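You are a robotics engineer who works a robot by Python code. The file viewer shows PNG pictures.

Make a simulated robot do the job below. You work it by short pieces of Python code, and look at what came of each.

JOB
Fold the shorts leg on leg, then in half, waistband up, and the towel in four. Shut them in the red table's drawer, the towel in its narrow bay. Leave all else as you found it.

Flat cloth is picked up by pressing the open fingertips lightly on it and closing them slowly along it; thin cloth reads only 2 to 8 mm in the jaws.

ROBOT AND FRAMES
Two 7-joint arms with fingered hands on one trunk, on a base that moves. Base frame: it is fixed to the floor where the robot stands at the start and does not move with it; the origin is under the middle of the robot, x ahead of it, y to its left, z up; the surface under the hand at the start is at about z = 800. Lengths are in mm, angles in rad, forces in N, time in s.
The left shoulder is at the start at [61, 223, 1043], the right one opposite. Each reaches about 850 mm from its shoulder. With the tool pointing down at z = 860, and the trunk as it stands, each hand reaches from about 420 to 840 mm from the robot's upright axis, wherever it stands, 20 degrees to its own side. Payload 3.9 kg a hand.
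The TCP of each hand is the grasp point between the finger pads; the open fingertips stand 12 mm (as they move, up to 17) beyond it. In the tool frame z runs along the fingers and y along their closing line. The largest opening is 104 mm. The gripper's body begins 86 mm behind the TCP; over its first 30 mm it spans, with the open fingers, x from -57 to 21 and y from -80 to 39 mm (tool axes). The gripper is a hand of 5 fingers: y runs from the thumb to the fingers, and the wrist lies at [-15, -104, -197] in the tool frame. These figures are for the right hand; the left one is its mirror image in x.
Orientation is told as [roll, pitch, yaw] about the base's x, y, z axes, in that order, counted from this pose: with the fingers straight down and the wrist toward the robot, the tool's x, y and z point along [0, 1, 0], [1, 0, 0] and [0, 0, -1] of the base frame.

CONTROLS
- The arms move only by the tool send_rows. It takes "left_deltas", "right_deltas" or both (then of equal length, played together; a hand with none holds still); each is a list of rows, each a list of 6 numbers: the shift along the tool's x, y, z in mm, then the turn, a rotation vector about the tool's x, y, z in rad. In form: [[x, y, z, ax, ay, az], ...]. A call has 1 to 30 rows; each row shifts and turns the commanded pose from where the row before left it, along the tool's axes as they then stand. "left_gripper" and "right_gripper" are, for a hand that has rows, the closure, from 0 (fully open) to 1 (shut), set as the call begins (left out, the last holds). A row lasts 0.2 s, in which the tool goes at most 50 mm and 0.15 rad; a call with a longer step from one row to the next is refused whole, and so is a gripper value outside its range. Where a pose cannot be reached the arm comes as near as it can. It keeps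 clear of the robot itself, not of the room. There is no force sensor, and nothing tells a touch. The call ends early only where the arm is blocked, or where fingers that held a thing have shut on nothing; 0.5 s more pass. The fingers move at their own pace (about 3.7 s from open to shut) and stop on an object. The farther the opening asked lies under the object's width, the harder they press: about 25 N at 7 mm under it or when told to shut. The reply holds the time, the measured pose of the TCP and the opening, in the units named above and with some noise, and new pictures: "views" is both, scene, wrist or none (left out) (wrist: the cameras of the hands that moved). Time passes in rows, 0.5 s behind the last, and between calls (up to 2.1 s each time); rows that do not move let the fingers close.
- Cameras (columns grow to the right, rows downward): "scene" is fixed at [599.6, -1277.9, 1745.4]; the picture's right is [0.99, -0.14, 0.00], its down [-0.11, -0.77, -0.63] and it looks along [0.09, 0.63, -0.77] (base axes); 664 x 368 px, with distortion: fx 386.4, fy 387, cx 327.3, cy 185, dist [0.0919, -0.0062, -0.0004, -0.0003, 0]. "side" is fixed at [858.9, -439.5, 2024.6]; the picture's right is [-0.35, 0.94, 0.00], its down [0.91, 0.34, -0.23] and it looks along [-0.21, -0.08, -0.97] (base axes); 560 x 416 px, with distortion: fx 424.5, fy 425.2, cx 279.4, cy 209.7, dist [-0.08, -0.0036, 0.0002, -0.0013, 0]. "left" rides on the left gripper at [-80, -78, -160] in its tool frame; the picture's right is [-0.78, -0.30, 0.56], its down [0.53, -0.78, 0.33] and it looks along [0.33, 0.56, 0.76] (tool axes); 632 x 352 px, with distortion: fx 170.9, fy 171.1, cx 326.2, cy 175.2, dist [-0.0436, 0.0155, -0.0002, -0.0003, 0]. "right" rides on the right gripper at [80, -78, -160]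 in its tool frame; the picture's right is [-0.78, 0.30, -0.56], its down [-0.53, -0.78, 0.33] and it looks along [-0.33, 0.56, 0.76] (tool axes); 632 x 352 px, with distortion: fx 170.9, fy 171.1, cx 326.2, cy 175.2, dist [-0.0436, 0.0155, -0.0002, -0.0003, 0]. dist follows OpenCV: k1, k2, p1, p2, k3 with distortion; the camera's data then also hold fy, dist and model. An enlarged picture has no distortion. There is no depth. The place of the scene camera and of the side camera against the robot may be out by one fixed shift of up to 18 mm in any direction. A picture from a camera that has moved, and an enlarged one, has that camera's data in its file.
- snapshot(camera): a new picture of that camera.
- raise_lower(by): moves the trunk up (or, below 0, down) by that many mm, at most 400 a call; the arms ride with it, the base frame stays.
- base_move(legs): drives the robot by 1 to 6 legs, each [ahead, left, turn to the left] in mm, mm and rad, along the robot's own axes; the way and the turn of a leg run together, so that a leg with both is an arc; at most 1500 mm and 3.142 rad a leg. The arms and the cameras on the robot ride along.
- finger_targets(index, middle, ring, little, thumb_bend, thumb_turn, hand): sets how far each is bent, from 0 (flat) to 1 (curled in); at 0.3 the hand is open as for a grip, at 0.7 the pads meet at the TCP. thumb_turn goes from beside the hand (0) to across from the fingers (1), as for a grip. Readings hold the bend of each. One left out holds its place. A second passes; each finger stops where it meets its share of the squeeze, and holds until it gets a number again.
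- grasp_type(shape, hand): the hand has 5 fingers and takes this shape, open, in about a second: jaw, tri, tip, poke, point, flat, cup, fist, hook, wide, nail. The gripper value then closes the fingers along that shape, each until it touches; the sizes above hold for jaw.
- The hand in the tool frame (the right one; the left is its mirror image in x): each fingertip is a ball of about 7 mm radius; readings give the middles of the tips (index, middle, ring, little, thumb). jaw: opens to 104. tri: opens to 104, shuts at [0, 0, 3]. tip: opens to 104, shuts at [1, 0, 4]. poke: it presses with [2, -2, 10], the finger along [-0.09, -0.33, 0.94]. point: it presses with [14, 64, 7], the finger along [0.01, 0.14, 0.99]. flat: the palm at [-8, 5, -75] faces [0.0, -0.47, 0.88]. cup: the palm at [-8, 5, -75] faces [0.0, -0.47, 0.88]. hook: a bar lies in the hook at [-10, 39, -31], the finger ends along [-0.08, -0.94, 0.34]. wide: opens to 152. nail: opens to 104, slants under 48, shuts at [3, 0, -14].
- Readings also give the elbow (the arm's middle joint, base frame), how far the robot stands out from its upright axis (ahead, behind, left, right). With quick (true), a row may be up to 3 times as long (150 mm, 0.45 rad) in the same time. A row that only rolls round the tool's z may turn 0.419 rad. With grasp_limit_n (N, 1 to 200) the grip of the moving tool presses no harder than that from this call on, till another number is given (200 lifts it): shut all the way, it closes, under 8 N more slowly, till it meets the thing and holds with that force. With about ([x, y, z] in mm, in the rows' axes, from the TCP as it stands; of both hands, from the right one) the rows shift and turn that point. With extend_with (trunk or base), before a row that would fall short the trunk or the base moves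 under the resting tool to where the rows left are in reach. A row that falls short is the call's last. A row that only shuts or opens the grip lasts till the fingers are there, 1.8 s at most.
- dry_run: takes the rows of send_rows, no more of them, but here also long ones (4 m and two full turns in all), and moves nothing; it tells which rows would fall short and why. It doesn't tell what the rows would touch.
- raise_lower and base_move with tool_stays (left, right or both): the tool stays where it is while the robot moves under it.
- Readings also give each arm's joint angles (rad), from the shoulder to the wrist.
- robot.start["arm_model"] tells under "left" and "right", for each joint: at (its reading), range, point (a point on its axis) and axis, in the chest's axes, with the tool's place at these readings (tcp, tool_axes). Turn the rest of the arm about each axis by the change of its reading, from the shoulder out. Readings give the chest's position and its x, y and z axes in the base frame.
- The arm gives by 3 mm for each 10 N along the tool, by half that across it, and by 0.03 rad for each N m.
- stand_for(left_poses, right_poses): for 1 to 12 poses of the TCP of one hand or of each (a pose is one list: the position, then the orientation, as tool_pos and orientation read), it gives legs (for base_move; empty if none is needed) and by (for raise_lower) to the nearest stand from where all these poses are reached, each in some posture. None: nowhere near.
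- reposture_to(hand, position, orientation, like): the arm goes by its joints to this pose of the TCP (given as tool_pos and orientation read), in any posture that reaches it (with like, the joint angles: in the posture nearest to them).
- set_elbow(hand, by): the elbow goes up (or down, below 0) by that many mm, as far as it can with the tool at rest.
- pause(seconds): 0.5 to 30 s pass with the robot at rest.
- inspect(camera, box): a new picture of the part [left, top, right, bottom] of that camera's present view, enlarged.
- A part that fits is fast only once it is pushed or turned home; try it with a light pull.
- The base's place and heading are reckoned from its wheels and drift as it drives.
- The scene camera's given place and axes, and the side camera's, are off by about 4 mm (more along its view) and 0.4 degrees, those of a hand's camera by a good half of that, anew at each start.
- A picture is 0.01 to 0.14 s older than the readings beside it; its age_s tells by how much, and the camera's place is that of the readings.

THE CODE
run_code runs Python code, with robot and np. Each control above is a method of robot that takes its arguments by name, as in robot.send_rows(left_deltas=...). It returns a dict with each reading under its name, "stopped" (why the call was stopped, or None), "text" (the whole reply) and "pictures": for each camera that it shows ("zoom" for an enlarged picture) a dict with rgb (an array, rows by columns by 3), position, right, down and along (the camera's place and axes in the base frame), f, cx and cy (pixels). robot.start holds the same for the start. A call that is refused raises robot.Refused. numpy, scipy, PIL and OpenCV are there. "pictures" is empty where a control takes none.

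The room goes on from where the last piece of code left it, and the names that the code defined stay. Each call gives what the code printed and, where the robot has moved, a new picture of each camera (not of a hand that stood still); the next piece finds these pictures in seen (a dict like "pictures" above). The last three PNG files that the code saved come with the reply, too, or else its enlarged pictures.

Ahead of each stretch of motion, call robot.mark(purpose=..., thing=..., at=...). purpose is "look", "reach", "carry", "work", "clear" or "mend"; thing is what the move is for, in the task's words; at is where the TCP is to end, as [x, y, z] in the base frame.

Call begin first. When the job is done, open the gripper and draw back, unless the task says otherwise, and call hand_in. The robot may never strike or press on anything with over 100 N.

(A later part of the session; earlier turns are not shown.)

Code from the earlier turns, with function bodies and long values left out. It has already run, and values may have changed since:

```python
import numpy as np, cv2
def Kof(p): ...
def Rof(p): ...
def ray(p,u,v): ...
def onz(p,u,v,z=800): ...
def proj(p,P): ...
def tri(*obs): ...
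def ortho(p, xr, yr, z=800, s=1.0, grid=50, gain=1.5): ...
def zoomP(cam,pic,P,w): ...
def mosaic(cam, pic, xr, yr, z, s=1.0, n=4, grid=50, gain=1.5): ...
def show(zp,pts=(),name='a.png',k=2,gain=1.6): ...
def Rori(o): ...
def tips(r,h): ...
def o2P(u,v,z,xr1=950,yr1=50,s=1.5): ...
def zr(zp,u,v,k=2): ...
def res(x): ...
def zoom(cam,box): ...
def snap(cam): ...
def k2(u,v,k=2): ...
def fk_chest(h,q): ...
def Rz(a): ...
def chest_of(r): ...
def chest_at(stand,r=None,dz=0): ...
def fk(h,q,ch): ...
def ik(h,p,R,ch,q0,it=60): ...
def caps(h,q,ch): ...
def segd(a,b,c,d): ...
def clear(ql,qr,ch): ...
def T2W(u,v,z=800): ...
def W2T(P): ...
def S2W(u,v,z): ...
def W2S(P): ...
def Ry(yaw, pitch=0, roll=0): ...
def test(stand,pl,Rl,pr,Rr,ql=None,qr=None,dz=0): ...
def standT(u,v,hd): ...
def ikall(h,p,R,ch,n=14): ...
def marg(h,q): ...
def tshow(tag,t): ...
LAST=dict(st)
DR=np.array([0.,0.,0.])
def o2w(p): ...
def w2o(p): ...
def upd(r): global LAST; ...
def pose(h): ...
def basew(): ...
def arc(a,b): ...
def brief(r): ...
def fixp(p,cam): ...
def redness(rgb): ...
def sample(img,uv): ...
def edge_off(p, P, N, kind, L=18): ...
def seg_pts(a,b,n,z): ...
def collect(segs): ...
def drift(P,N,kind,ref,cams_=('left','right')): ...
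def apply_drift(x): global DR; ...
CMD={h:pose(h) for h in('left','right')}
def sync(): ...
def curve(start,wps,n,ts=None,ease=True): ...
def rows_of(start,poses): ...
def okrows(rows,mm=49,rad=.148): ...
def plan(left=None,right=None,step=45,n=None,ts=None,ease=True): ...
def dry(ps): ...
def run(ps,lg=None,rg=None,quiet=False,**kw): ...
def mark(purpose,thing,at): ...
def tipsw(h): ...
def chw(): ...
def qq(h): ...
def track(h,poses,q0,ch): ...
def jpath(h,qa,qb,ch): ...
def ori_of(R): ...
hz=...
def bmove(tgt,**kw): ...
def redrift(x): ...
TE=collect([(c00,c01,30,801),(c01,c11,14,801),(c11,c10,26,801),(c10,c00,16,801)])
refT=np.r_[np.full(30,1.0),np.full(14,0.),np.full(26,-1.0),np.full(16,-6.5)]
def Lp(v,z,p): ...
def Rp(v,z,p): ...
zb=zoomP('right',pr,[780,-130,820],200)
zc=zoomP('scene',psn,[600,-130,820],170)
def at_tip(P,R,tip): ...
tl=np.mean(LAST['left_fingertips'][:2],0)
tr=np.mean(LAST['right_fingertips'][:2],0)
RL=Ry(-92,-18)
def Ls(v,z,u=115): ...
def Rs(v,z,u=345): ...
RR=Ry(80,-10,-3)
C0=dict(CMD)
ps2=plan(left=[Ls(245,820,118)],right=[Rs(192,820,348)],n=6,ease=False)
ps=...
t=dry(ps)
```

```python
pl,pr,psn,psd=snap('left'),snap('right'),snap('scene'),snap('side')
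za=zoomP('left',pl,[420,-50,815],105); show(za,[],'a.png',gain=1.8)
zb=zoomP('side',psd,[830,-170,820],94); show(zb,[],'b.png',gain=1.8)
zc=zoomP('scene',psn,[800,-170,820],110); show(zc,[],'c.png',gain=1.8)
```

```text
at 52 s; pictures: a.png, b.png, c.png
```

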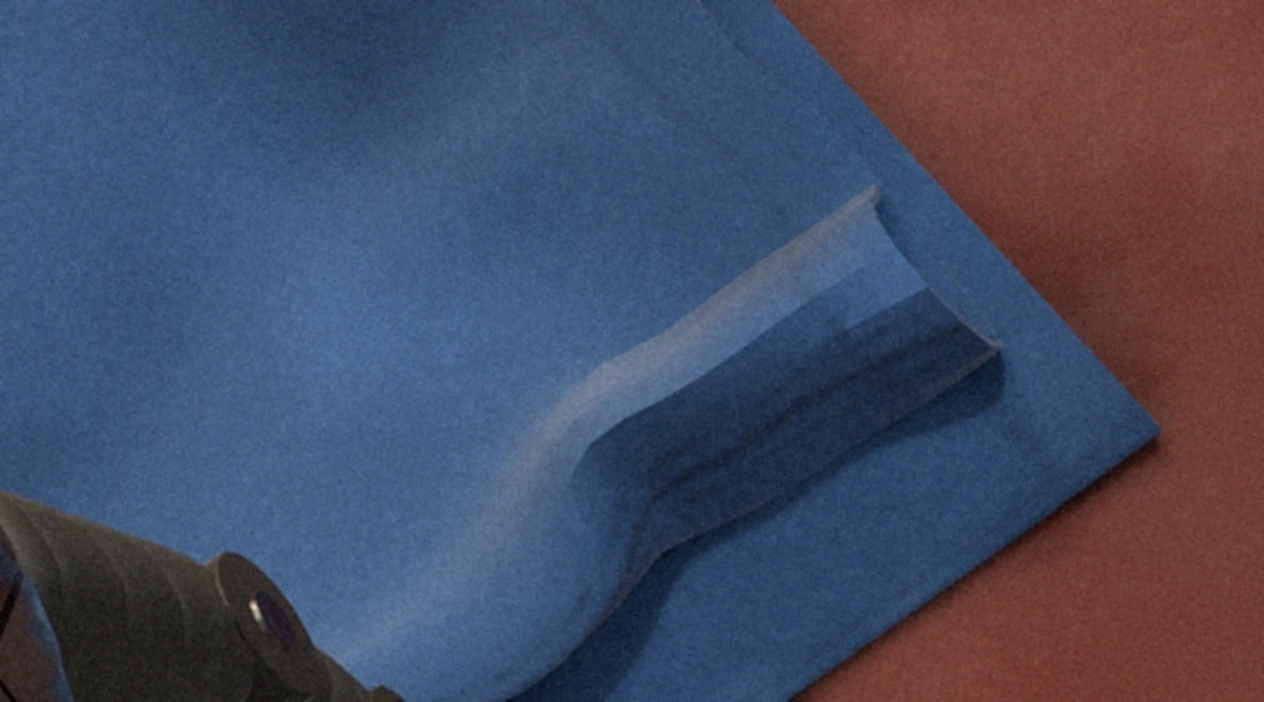

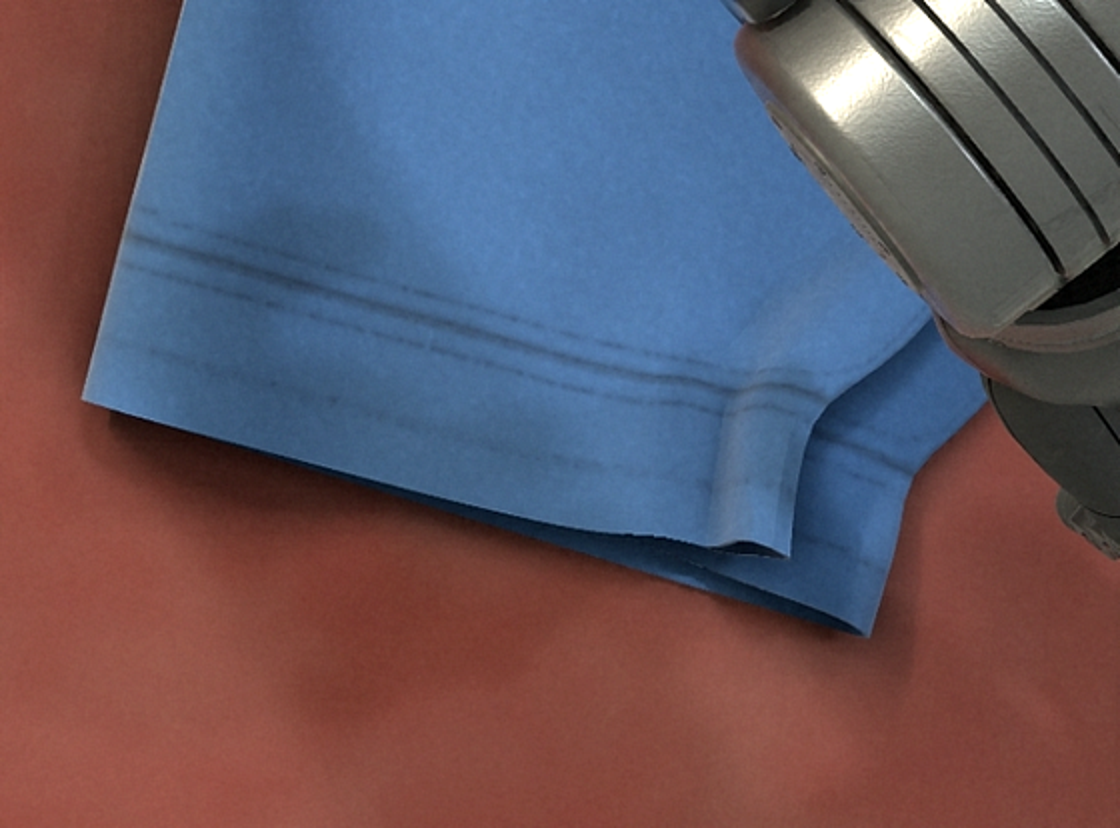

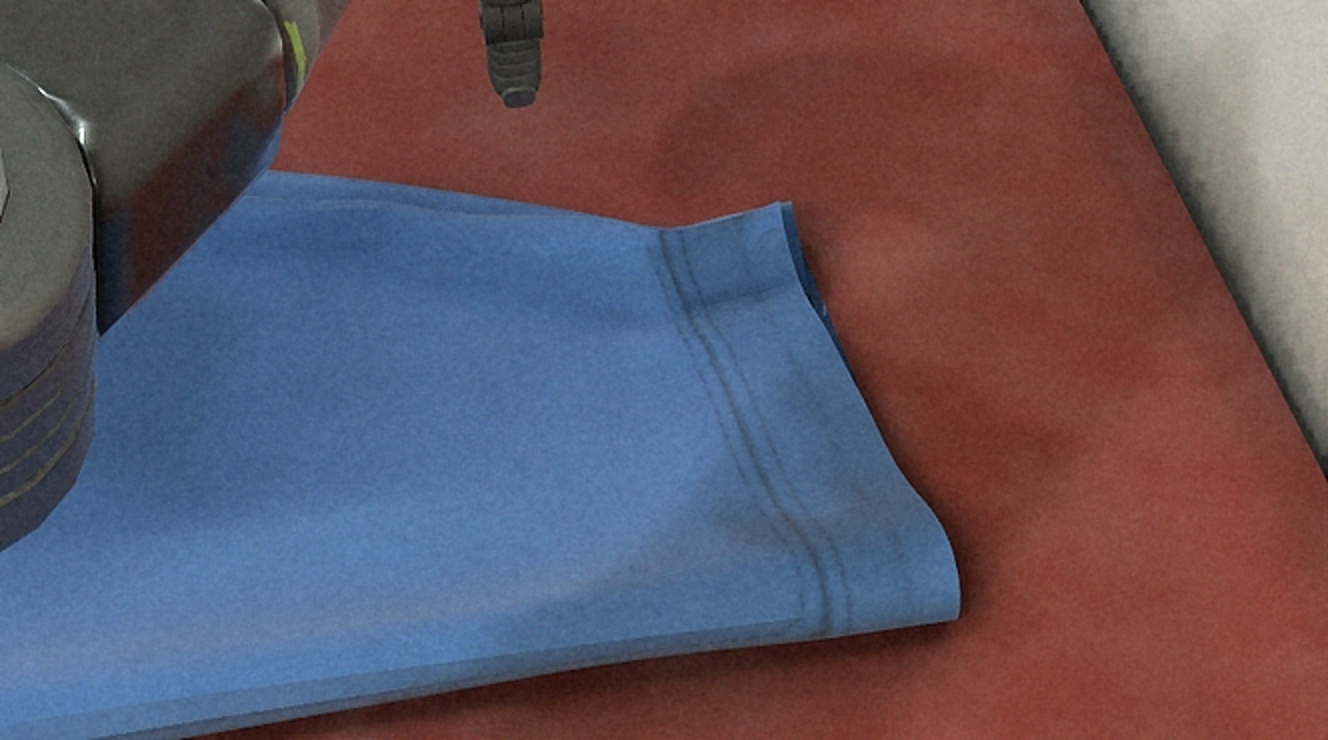

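```python
zl=zoom('left',[400,90,520,200]); show(zl,[T2W(0,0,800)]+[T2W(u,v,z) for u,v in[(30,-20),(80,-20)] for z in(700,400,0)],'b.png',gain=2.2)
RL=Ry(-86,-14)
ps=plan(left=[Ls(240,870,40),Ls(222,828,28),Ls(235,816.5,26),Ls(275,815.5,26),Ls(310,815,26),Ls(322,840,30),Ls(290,920,90)],ts=[4,6,7.5,10.5,13,14.5,17],n=18,ease=False)
t=dry(ps)
if 'every row' in t:
    mark('mend','shorts',ps['left'][-1][0]); r=run(ps)
    mosaic('side',snap('side'),(300,950),(-500,100),812,s=1.5,n=3).save('a.png')
    show(zoomP('left',snap('left'),[420,-50,815],125),[],'c.png',gain=1.8)
```

```text
22 rows: every row is in reach
left fingertips at the last pose, as now bent (base frame): [[458.0, -19.0, 919.0], [475.0, -19.0, 919.0], [491.0, -19.0, 923.0], [507.0, -23.0, 934.0], [460.0, 56.0, 939.0]]
t 56.4 stopped: None base [121.7, -333.3, 0.405]
left [450.2  18.6 932.5] [  0.1  13.9 -86.8] w 64.3 q [ 1.74  0.82 -1.22  1.74  1.96 -1.67 -0.92] el [215.0, 195.0, 1049.0]
right [ 762.1 -116.   916.4] [-3.2 10.1 78.9] w 61.0 q [ 1.81  0.18 -1.32  0.76  1.56 -1.34 -0.43] el [577.0, -425.0, 1068.0]
left off cmd [ 0.2 -0.5 -0.3] [-0.07 -0.12 -0.02]
at 56 s; pictures: scene, left, side, b.png, a.png, c.png
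```

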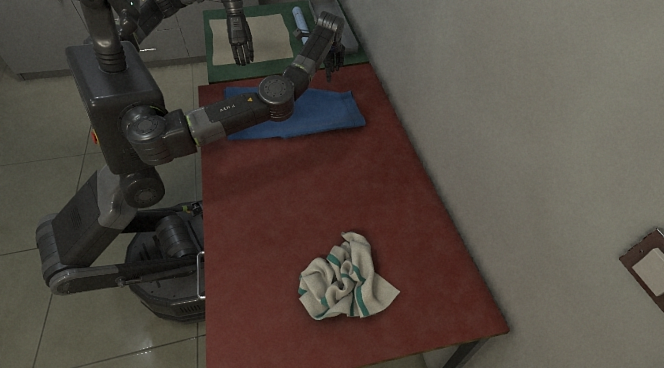

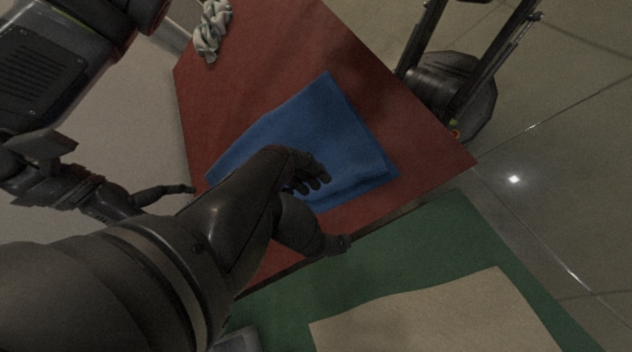

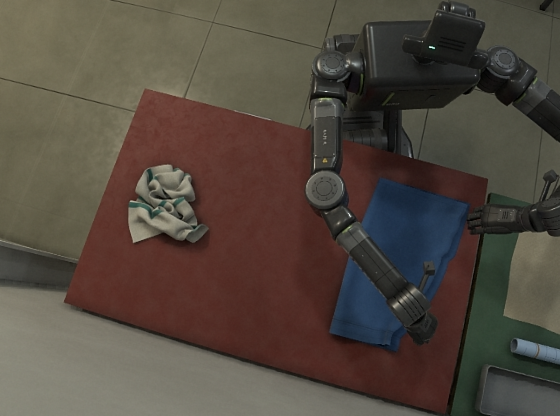

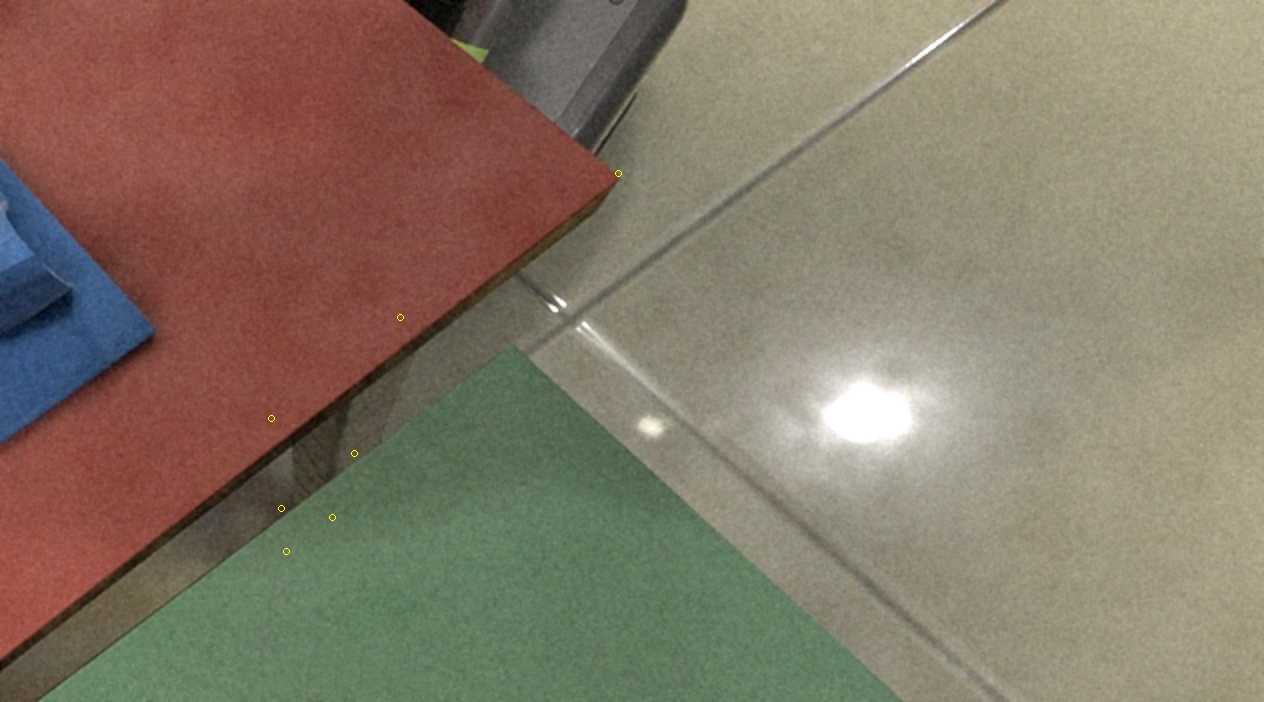

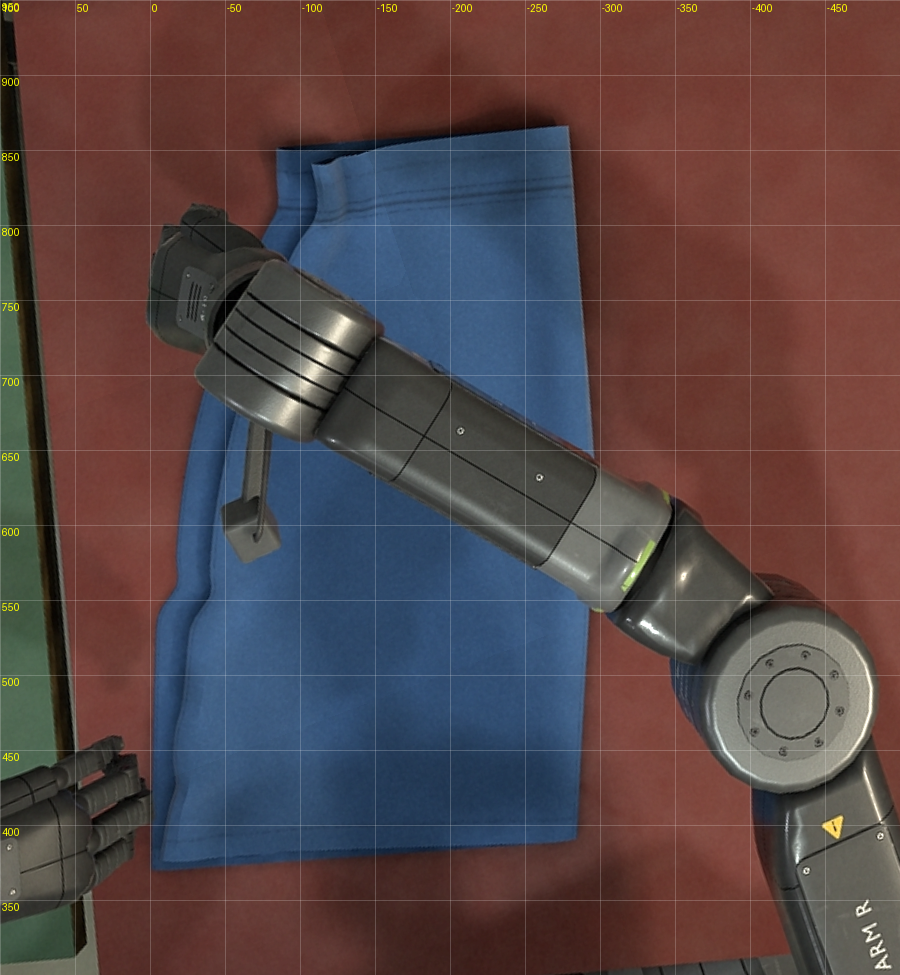

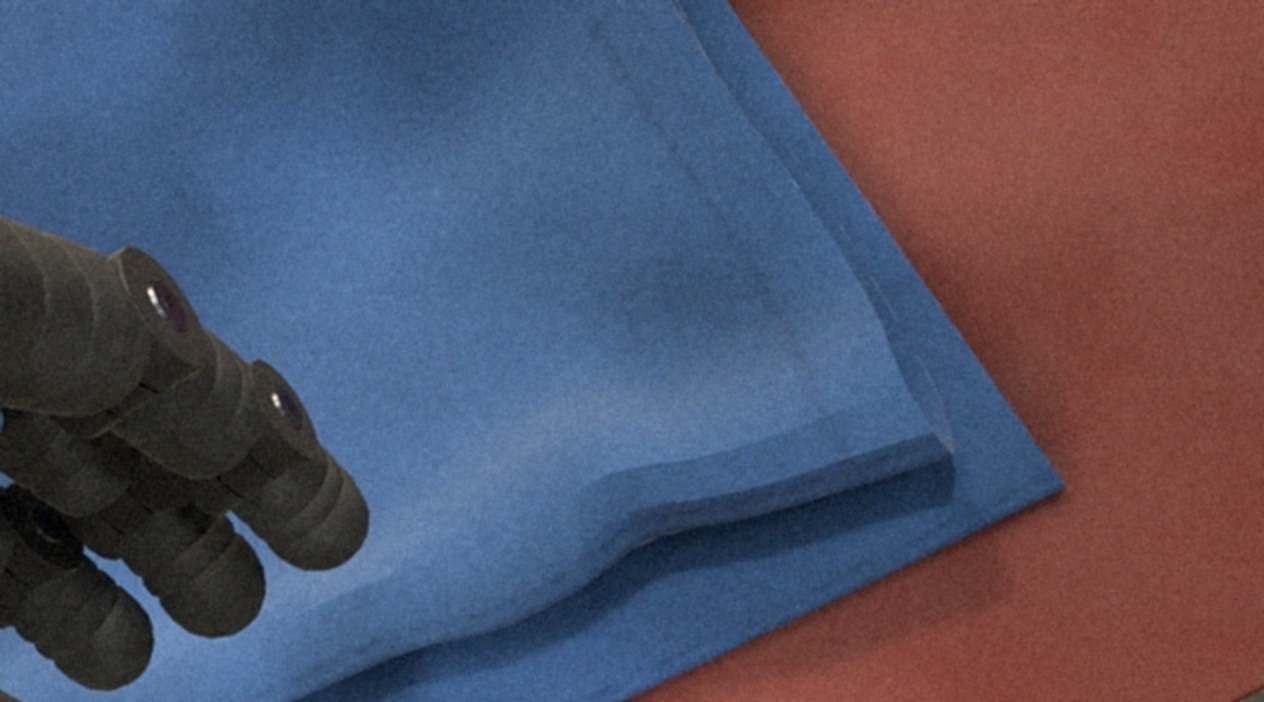

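```python
QLs=np.array([1.6,0.5,-1.1,1.0,1.3,-1.2,0.2]); QRs=QLs.copy()
def HLp(u,v,z,toe=22,pitch=0,roll=10): return (S2W(u,v,z),Ry(5-toe,pitch,-roll))
def HRp(u,v,z,toe=22,pitch=0,roll=10): return (S2W(u,v,z),Ry(5+toe,pitch,roll))
print(HLp(0,0,0)[1][:,2],HRp(0,0,0)[1][:,2])
def camgap(l,r): return np.linalg.norm(l[0]+l[1]@[-80,-78,-160]-r[0]-r[1]@[80,-78,-160]).round()
for sT,l,r_ in [((-190,-310,5),HLp(454,150,812),HRp(454,36,812)),((-190,-310,8),HLp(454,150,812),HRp(454,36,812)),((-190,-310,5),HLp(380,150,950,pitch=15),HRp(380,36,950,pitch=15)),
                ((-450,-310,5),HLp(120,150,950,pitch=15),HRp(120,36,950,pitch=15)),((-450,-310,5),HLp(40,150,845,pitch=45),HRp(40,36,845,pitch=45)),((-420,-310,5),HLp(40,150,845,pitch=35),HRp(40,36,845,pitch=35))]:
    t=test(standT(*sT),*l,*r_,QLs,QRs); tshow(sT,t); print('   cam gap',camgap(l,r_),t['ql'],t['qr'],'wrist',W2T(l[0]+l[1]@[15,-104,-197]))
```

```text
[-0.05 -0.17 -0.98] [-0.08  0.15 -0.98]
(-190, -310, 5) err [0. 0. 0. 0.] clr 28 ext [598, 609] m 0.67 0.49 el [455.  40. 980.] [ 508. -485.  989.]
   cam gap 78.0 [ 1.53  0.27 -1.13  0.78  1.27 -1.02  0.09] [ 1.56  0.09 -1.17  0.66  1.22 -0.99  0.16] wrist [ 467.19 -126.74 1003.4 ]
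(-190, -310, 8) err [0. 0. 0. 0.] clr 28 ext [610, 597] m 0.56 0.6 el [450.  22. 987.] [ 518. -500.  982.]
   cam gap 78.0 [ 1.55  0.16 -1.13  0.65  1.29 -1.01  0.01] [ 1.54  0.2  -1.17  0.78  1.2  -1.    0.24] wrist [ 467.19 -126.74 1003.4 ]
(-190, -310, 5) err [0. 0. 0. 0.] clr 59 ext [483, 495] m 0.95 0.83 el [ 408.  139. 1002.] [ 497. -597. 1009.]
   cam gap 109.0 [ 1.57  0.61 -1.08  1.53  1.13 -1.06  0.52] [ 1.61  0.43 -1.15  1.47  1.02 -1.07  0.66] wrist [ 350.54 -109.27 1107.96]
(-450, -310, 5) err [0. 0. 0. 0.] clr 59 ext [483, 495] m 0.95 0.83 el [ 148.  117. 1002.] [ 238. -619. 1009.]
   cam gap 109.0 [ 1.56  0.61 -1.08  1.53  1.13 -1.06  0.52] [ 1.61  0.43 -1.15  1.47  1.02 -1.07  0.66] wrist [  90.54 -108.46 1107.96]
(-450, -310, 5) err [0. 0. 0. 0.] clr 68 ext [370, 380] m 0.49 0.53 el [ 19. 157. 857.] [ 131. -677.  838.]
   cam gap 152.0 [ 0.8   0.8  -0.84  2.02  0.11 -0.52  1.  ] [ 0.89  0.6  -0.97  1.98 -0.04 -0.68  1.07] wrist [-44.05 -86.15 906.8 ]
(-420, -310, 5) err [0. 0. 0. 0.] clr 68 ext [342, 354] m 0.38 0.43 el [ 61. 181. 898.] [ 184. -688.  877.]
   cam gap 141.0 [ 0.97  0.89 -0.99  2.13  0.31 -0.71  1.02] [ 1.05  0.66 -1.1   2.08  0.17 -0.89  1.09] wrist [-31.16 -91.36 942.14]
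at 56 s; pictures: none, as the robot has not moved
```

```python
mark('reach','shorts',S2W(454,36,812))
r=bmove(standT(-190,-312,6)); sync()
CEN=(620,-150); now=snap('side')
dx=drift(TE[0],TE[1],'any',refT)
```

```text
t 58.0 stopped: None base [111.7, -290.8, 0.106]
left [532.7 -53.5 932.3] [   0.1   13.9 -103.9] w 64.3 q [ 1.74  0.82 -1.22  1.74  1.96 -1.67 -0.91] el [360.0, 188.0, 1049.0]
right [ 791.  -275.1  916.5] [-3.2 10.  61.6] w 61.0 q [ 1.81  0.18 -1.32  0.76  1.56 -1.34 -0.43] el [522.0, -513.0, 1068.0]
base T [-192.16 -315.45    0.  ] 6.880952795735152
left 33 [-4.  -4.  -1.5 -3.7 -0.2  0.3  1.   1.4  2.1  1.3  0.3 -0.   2.1  2.8  2.6  2.3  2.5  2.2  4.9  6.   5.  -2.3 -1.   1.2  2.6  1.3  2.2  1.9  2.6  3.5  3.5
  2.3  4.1]
right 17 [-2.4 -2.  -1.3 -1.5 -1.1 -0.1  1.8  3.2  1.   2.4  1.2 -2.7 -4.5 -4.6 -3.8 -3.  -4.2]
shift at (620, -150) [2.27 0.94] turn deg -0.7321040665416805 rms 1.292773343770948
at 58 s; pictures: scene, right, left, side
```

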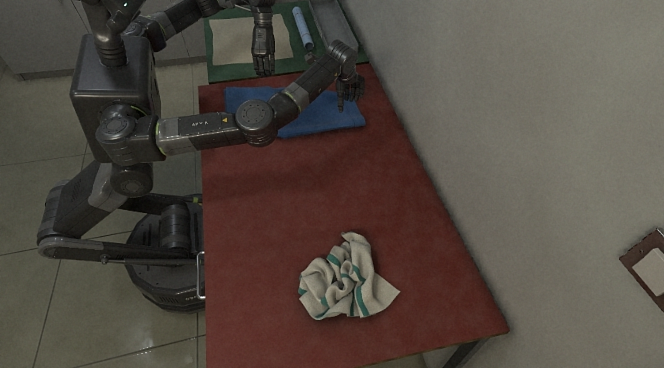

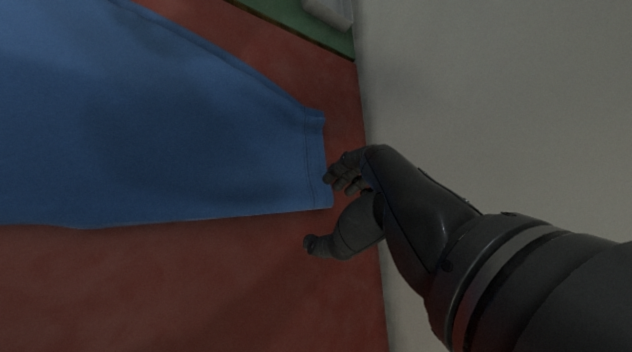

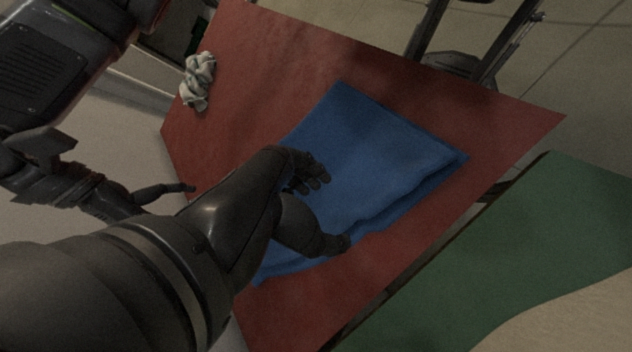

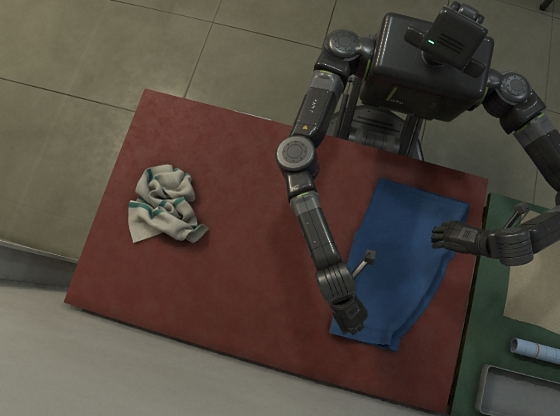

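```python
apply_drift(dx); sync(); print(DR)
ps=plan(left=[(S2W(330,215,925),Ry(-50,-5,-5)),HLp(455,150,850,pitch=-2)],right=[(S2W(440,20,900),Ry(42,-5,4)),HRp(455,36,850,pitch=-2)],ts=[2,3.3])
t=dry(ps)
if 'every row' in t:
    mark('reach','shorts',S2W(454,36,812)); r=run(ps,lg=.47,rg=.47)
    for h in('left','right'): print(np.array([W2S(t) for t in tipsw(h)]).round(1))
    def drop(h,z=803): 
        return [[p[0],p[1],z] for p in tipsw(h)]
    za=hz('left',w=200,name='a.png',pts=drop('left'));zb=hz('right',w=200,name='b.png',pts=drop('right'))
```

```text
[-7.55  4.2   0.  ]
14 rows: every row is in reach
left fingertips at the last pose, as now bent (base frame): [[873.0, -148.0, 846.0], [878.0, -132.0, 843.0], [883.0, -116.0, 844.0], [890.0, -100.0, 853.0], [800.0, -119.0, 848.0]]
right fingertips at the last pose, as now bent (base frame): [[878.0, -222.0, 846.0], [886.0, -236.0, 843.0], [894.0, -252.0, 844.0], [904.0, -266.0, 853.0], [812.0, -262.0, 848.0]]
t 62.2 stopped: None base [111.7, -290.7, 0.106]
left [ 830.8 -125.1  850.1] [-10.1   1.9 -17.1] w 54.5 q [ 1.69  0.23 -1.36  0.69  1.52 -1.02  0.07] el [464.0, 27.0, 1029.0]
right [ 840.2 -239.3  850.1] [10.  2. 27.] w 54.7 q [ 1.68  0.13 -1.33  0.67  1.4  -1.03  0.2 ] el [523.0, -494.0, 1026.0]
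left off cmd [0.2 0.6 0.1] [-0.11 -0.08  0.  ]
right off cmd [0.  0.  0.1] [0.02 0.02 0.06]
[[484.4 131.3 846.2]
 [491.4 147.2 843.2]
 [497.8 162.8 844.2]
 [506.3 177.3 853.7]
 [423.1 162.1 848.5]]
[[483.9  55.4 846. ]
 [491.4  39.8 843.1]
 [498.5  24.8 844.1]
 [505.7   8.8 853.4]
 [421.7  22.7 848.2]]
at 62 s; pictures: scene, right, left, side, a.png, b.png
```

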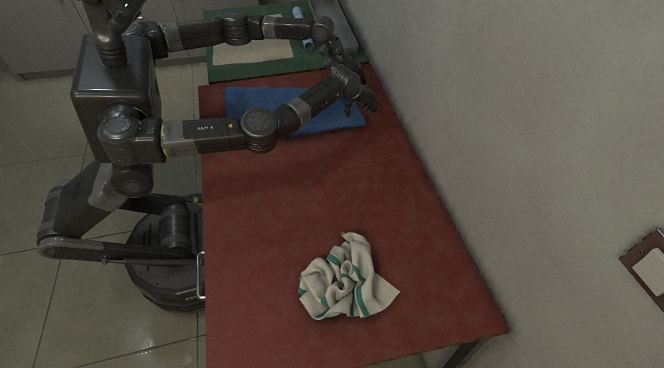

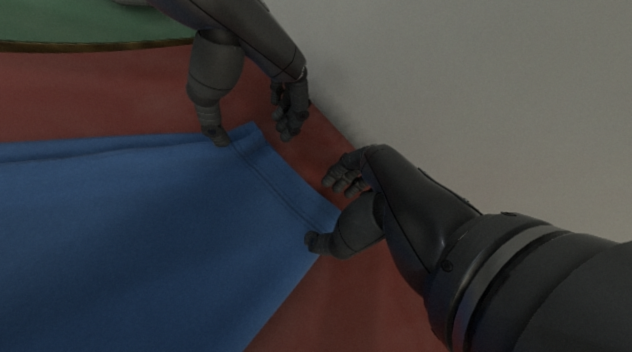

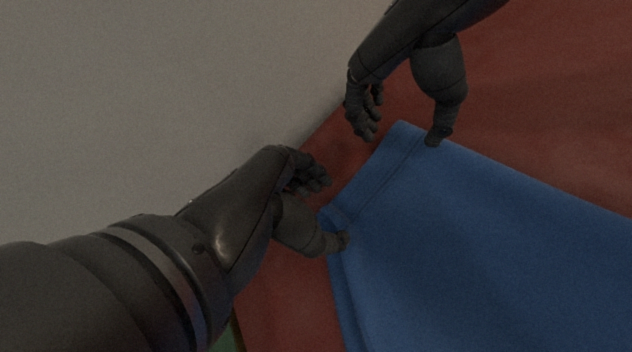

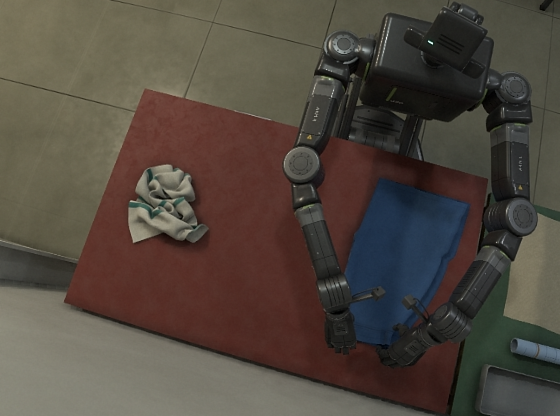

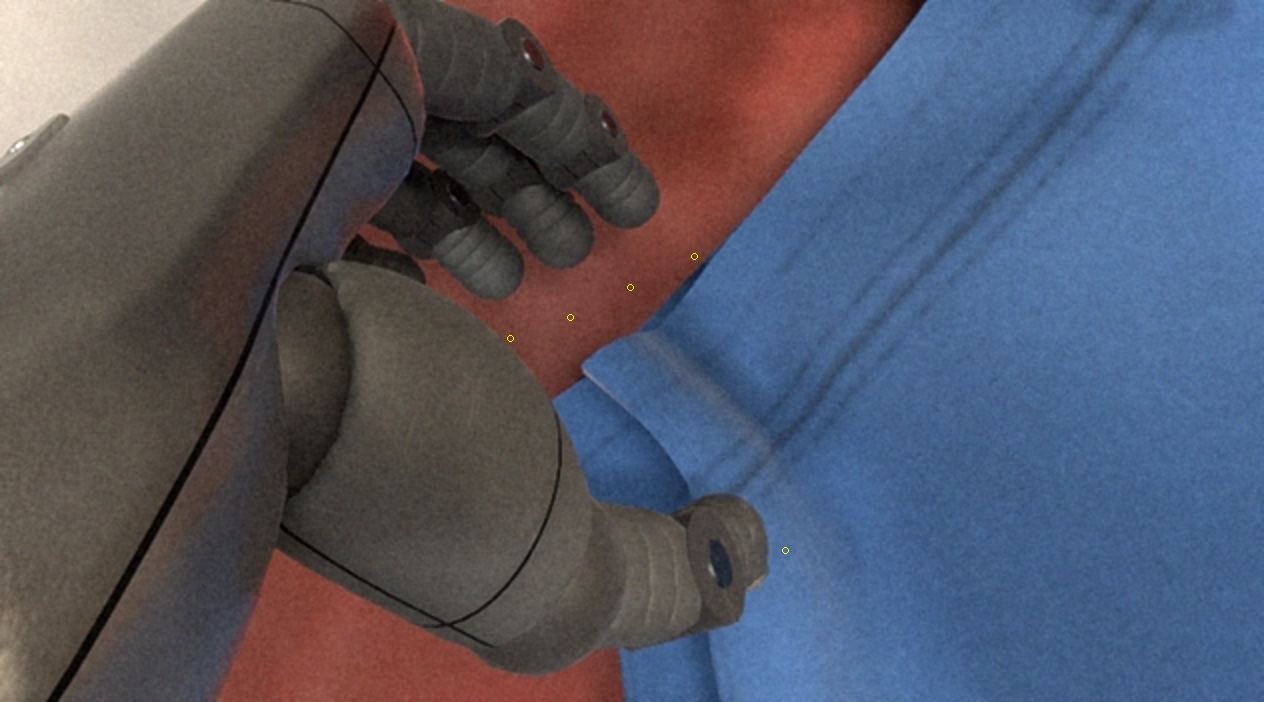

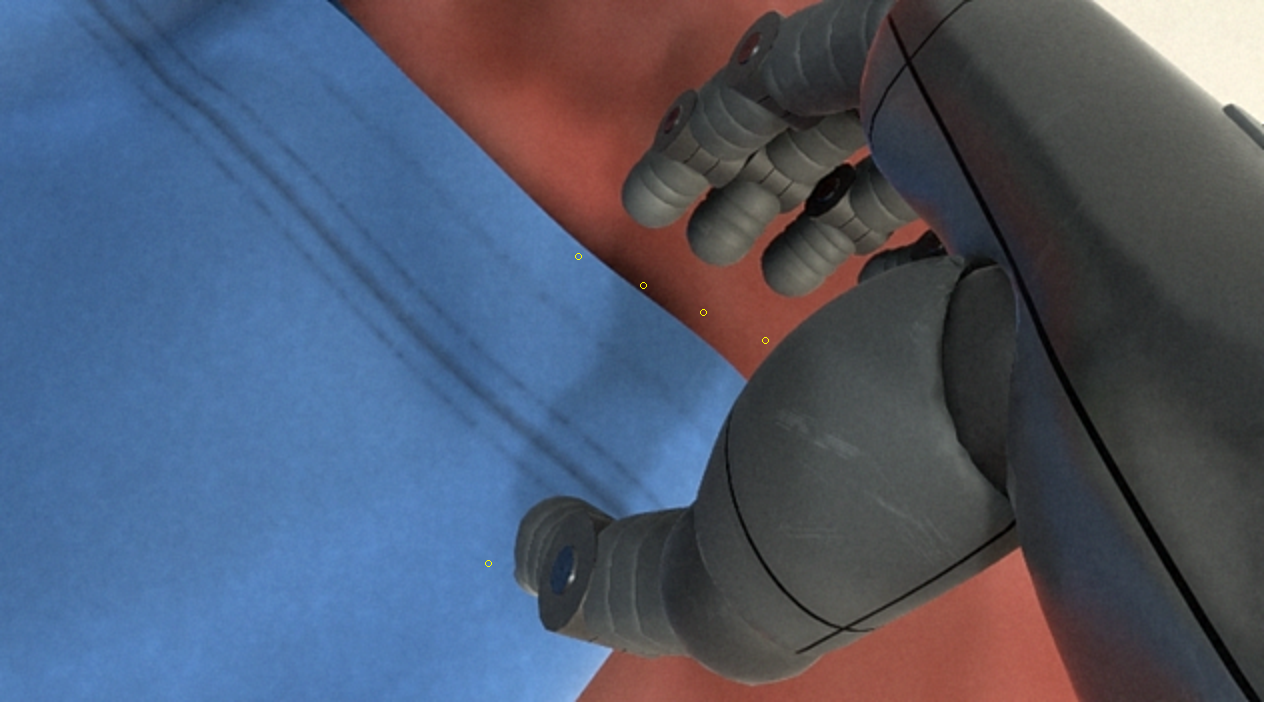

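```python
def pinch_path(P,back,n=8,dz=-1):
    p,R=P; y=R[:,1].copy(); y[2]=0; y/=np.linalg.norm(y)
    return [(p-y*back*min(1,(i+1)/n)+[0,0,dz*min(1,(i+1)/3)],R) for i in range(n+2)]
gl=HLp(456,149,813,pitch=-2); gr=HRp(457,38,813,pitch=-2)
ps=plan(left=[gl],right=[gr],n=4); r=run(ps)
ps={'left':pinch_path(gl,20),'right':pinch_path(gr,20)}
mark('work','shorts',ps['right'][-1][0]); r=run(ps,lg=1,rg=1)
for h in('left','right'): print(np.array([W2S(t) for t in tipsw(h)]).round(1))
za=hz('left',w=200,name='a.png');zb=hz('right',w=200,name='b.png')
show(zoomP('side',snap('side'),[830,-170,820],94),[],'c.png',gain=1.8)
```

```text
t 63.5 stopped: None base [111.7, -290.7, 0.106]
left [ 831.5 -126.   815.1] [-10.1   1.7 -17.1] w 54.7 q [ 1.63  0.22 -1.36  0.67  1.5  -0.97  0.04] el [463.0, 23.0, 1010.0]
right [ 842.1 -236.8  815.6] [10.   1.9 27. ] w 55.2 q [ 1.62  0.1  -1.32  0.62  1.38 -0.97  0.17] el [521.0, -487.0, 1008.0]
left off cmd [-0.1  0.6  2.1] [-0.16 -0.24  0.  ]
right off cmd [0.1 0.4 2.6] [ 0.07 -0.09  0.06]
t 66.1 stopped: None base [111.6, -290.8, 0.106]
left [ 812.3 -122.7  815.3] [-10.3   1.6 -17.3] w 3.8 q [ 1.62  0.32 -1.41  0.85  1.49 -0.95  0.15] el [453.0, 53.0, 1010.0]
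right [ 823.8 -243.   816.9] [10.4  1.7 27.1] w 3.4 q [ 1.62  0.2  -1.38  0.82  1.38 -0.96  0.29] el [521.0, -520.0, 1007.0]
left off cmd [-0.2 -2.   3.3] [-0.42 -0.29 -0.22]
right off cmd [-0.4  3.2  4.9] [ 0.51 -0.06  0.16]
[[442.9 145.3 812.7]
 [446.5 161.7 808.7]
 [448.4 180.  810.3]
 [456.6 194.2 819.4]
 [423.9 158.5 813.2]]
[[445.3  44.  812.6]
 [447.1  26.2 810.1]
 [450.4   8.6 811.3]
 [457.3  -6.3 820.8]
 [420.6  27.7 812.4]]
at 67 s; pictures: scene, right, left, side, a.png, b.png, c.png
```

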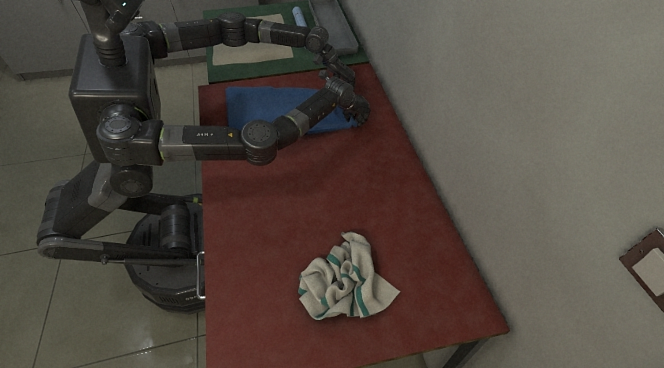

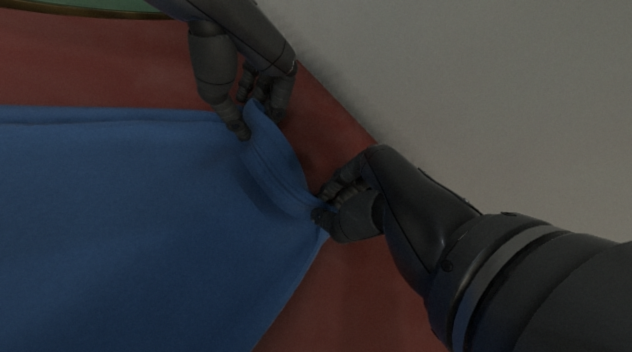

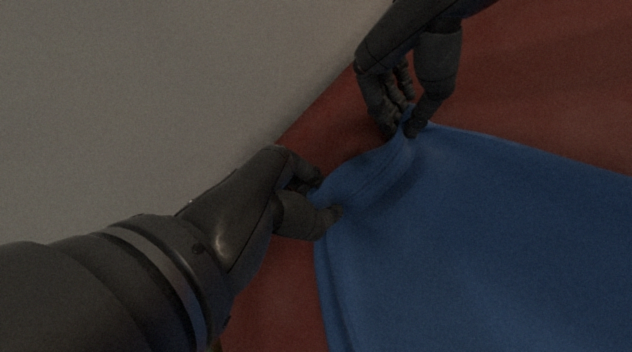

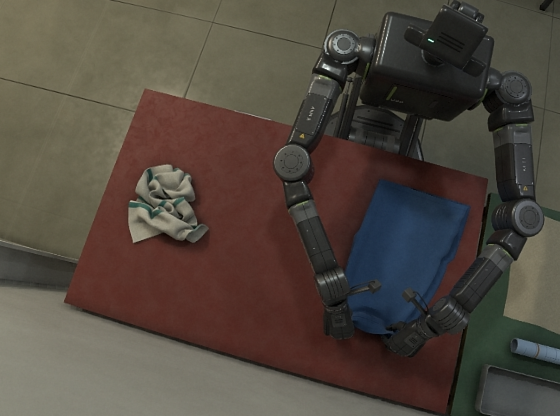

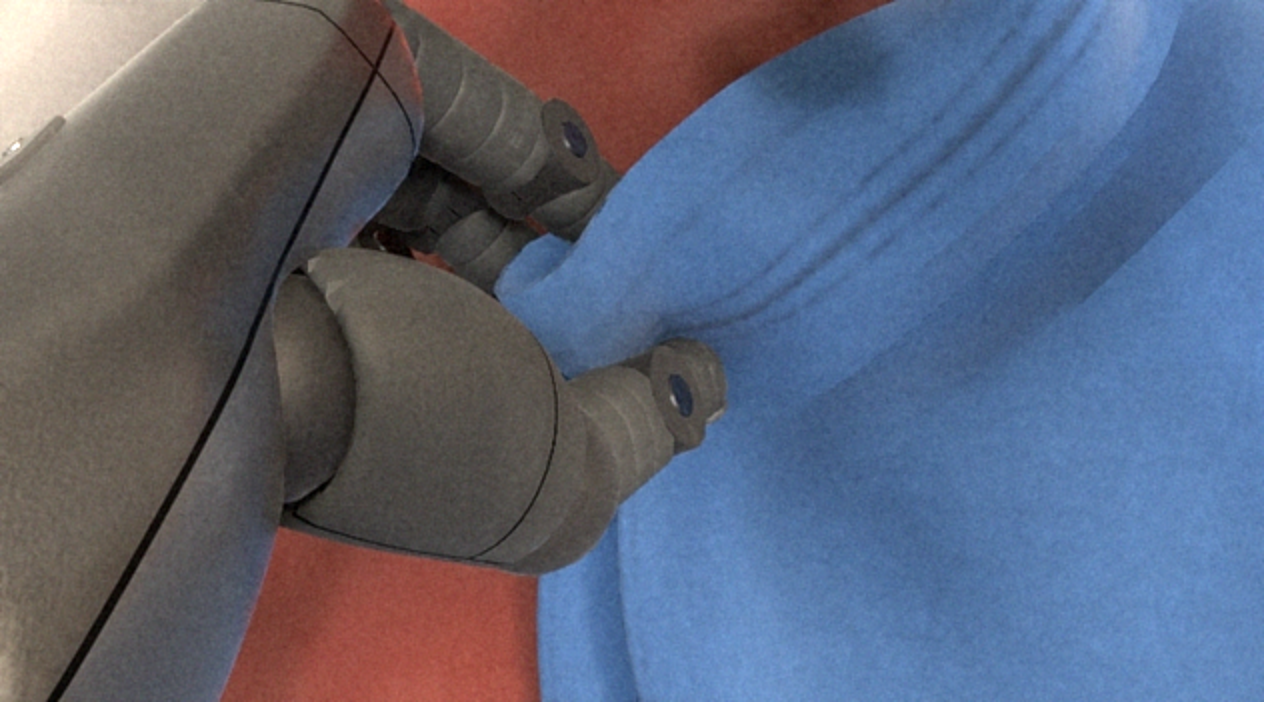

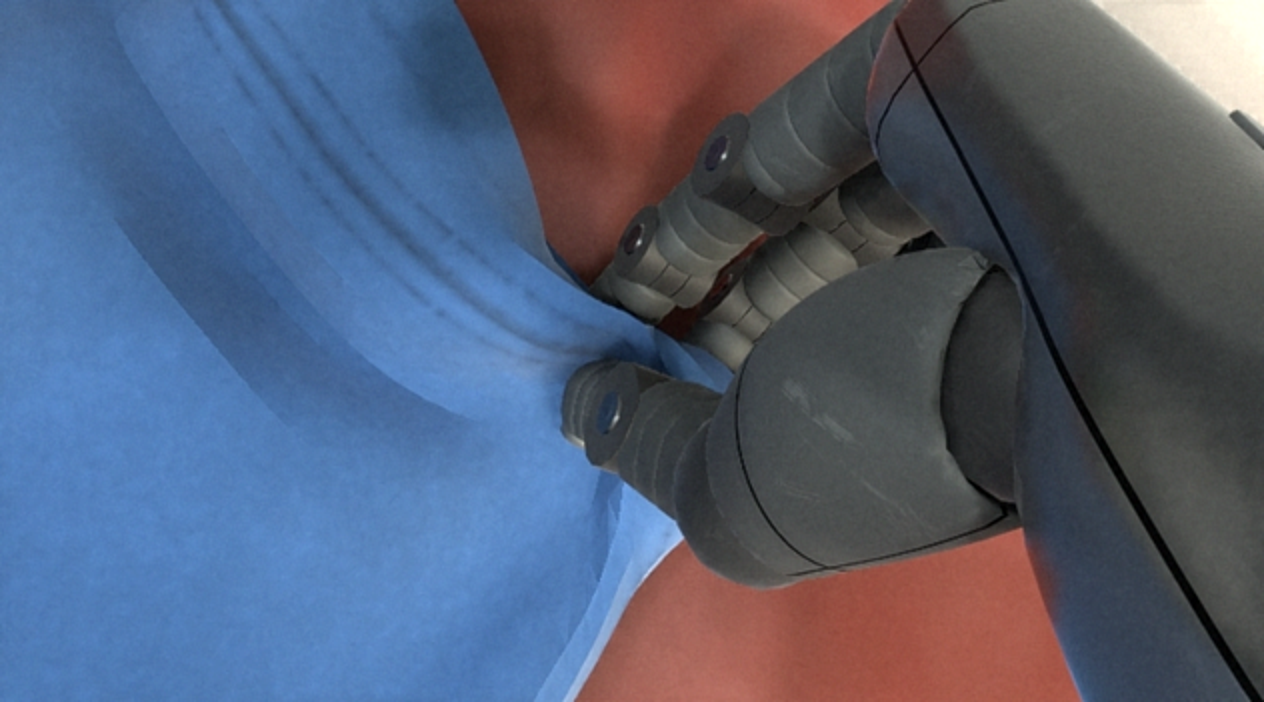

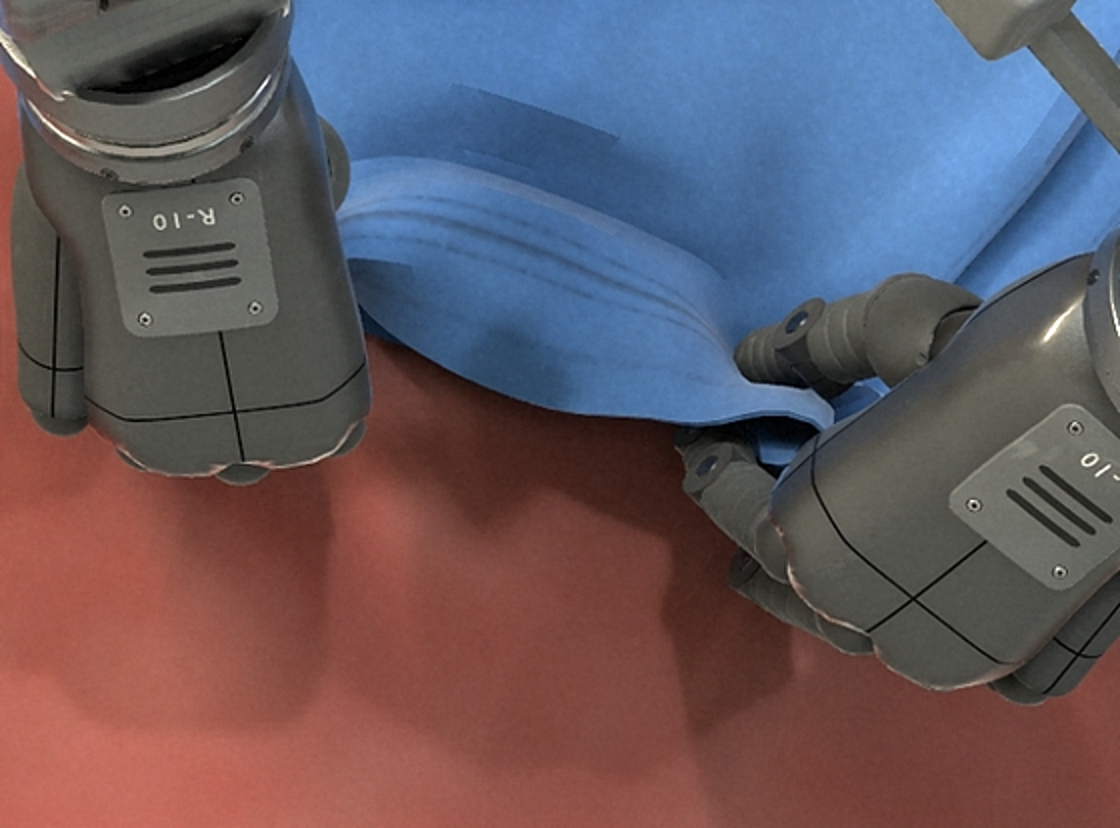

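```python
vl,vr=W2S(CMD['left'][0])[1],W2S(CMD['right'][0])[1]; print(vl,vr)
ps=plan(left=[HLp(425,vl,865,pitch=3),HLp(390,vl,920,pitch=10),HLp(345,vl,955,pitch=15)],right=[HRp(425,vr,865,pitch=3),HRp(390,vr,920,pitch=10),HRp(345,vr,955,pitch=15)],n=10)
t=dry(ps)
if 'every row' in t:
    mark('work','shorts',ps['right'][-1][0]); r=run(ps)
    show(zoomP('side',snap('side'),[740,-190,880],150),[],'a.png',gain=1.8)
    show(zoomP('scene',snap('scene'),[700,-200,870],170),[],'b.png',gain=1.8)
```

```text
156.4338383122675 30.449648519947857
10 rows: every row is in reach
left fingertips at the last pose, as now bent (base frame): [[735.0, -143.0, 954.0], [735.0, -124.0, 951.0], [737.0, -107.0, 949.0], [741.0, -91.0, 960.0], [720.0, -136.0, 952.0]]
right fingertips at the last pose, as now bent (base frame): [[742.0, -247.0, 954.0], [748.0, -269.0, 950.0], [750.0, -283.0, 950.0], [759.0, -298.0, 960.0], [728.0, -259.0, 951.0]]
t 70.0 stopped: None base [111.7, -290.7, 0.106]
left [ 719.4 -127.9  955.8] [-10.  -15.1 -16.9] w 0.0 q [ 1.75  0.73 -1.35  1.68  1.22 -0.93  0.68] el [384.0, 166.0, 1050.0]
right [ 730.1 -254.2  954.7] [ 10.1 -14.8  26.7] w 0.0 q [ 1.74  0.58 -1.35  1.67  1.07 -1.01  0.86] el [495.0, -639.0, 1049.0]
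left off cmd [-1.   0.6  0.8] [-0.06 -0.11  0.17]
right off cmd [-0.9 -0.2 -0.3] [-0.03  0.23 -0.2 ]
at 71 s; pictures: scene, right, left, side, a.png, b.png
```

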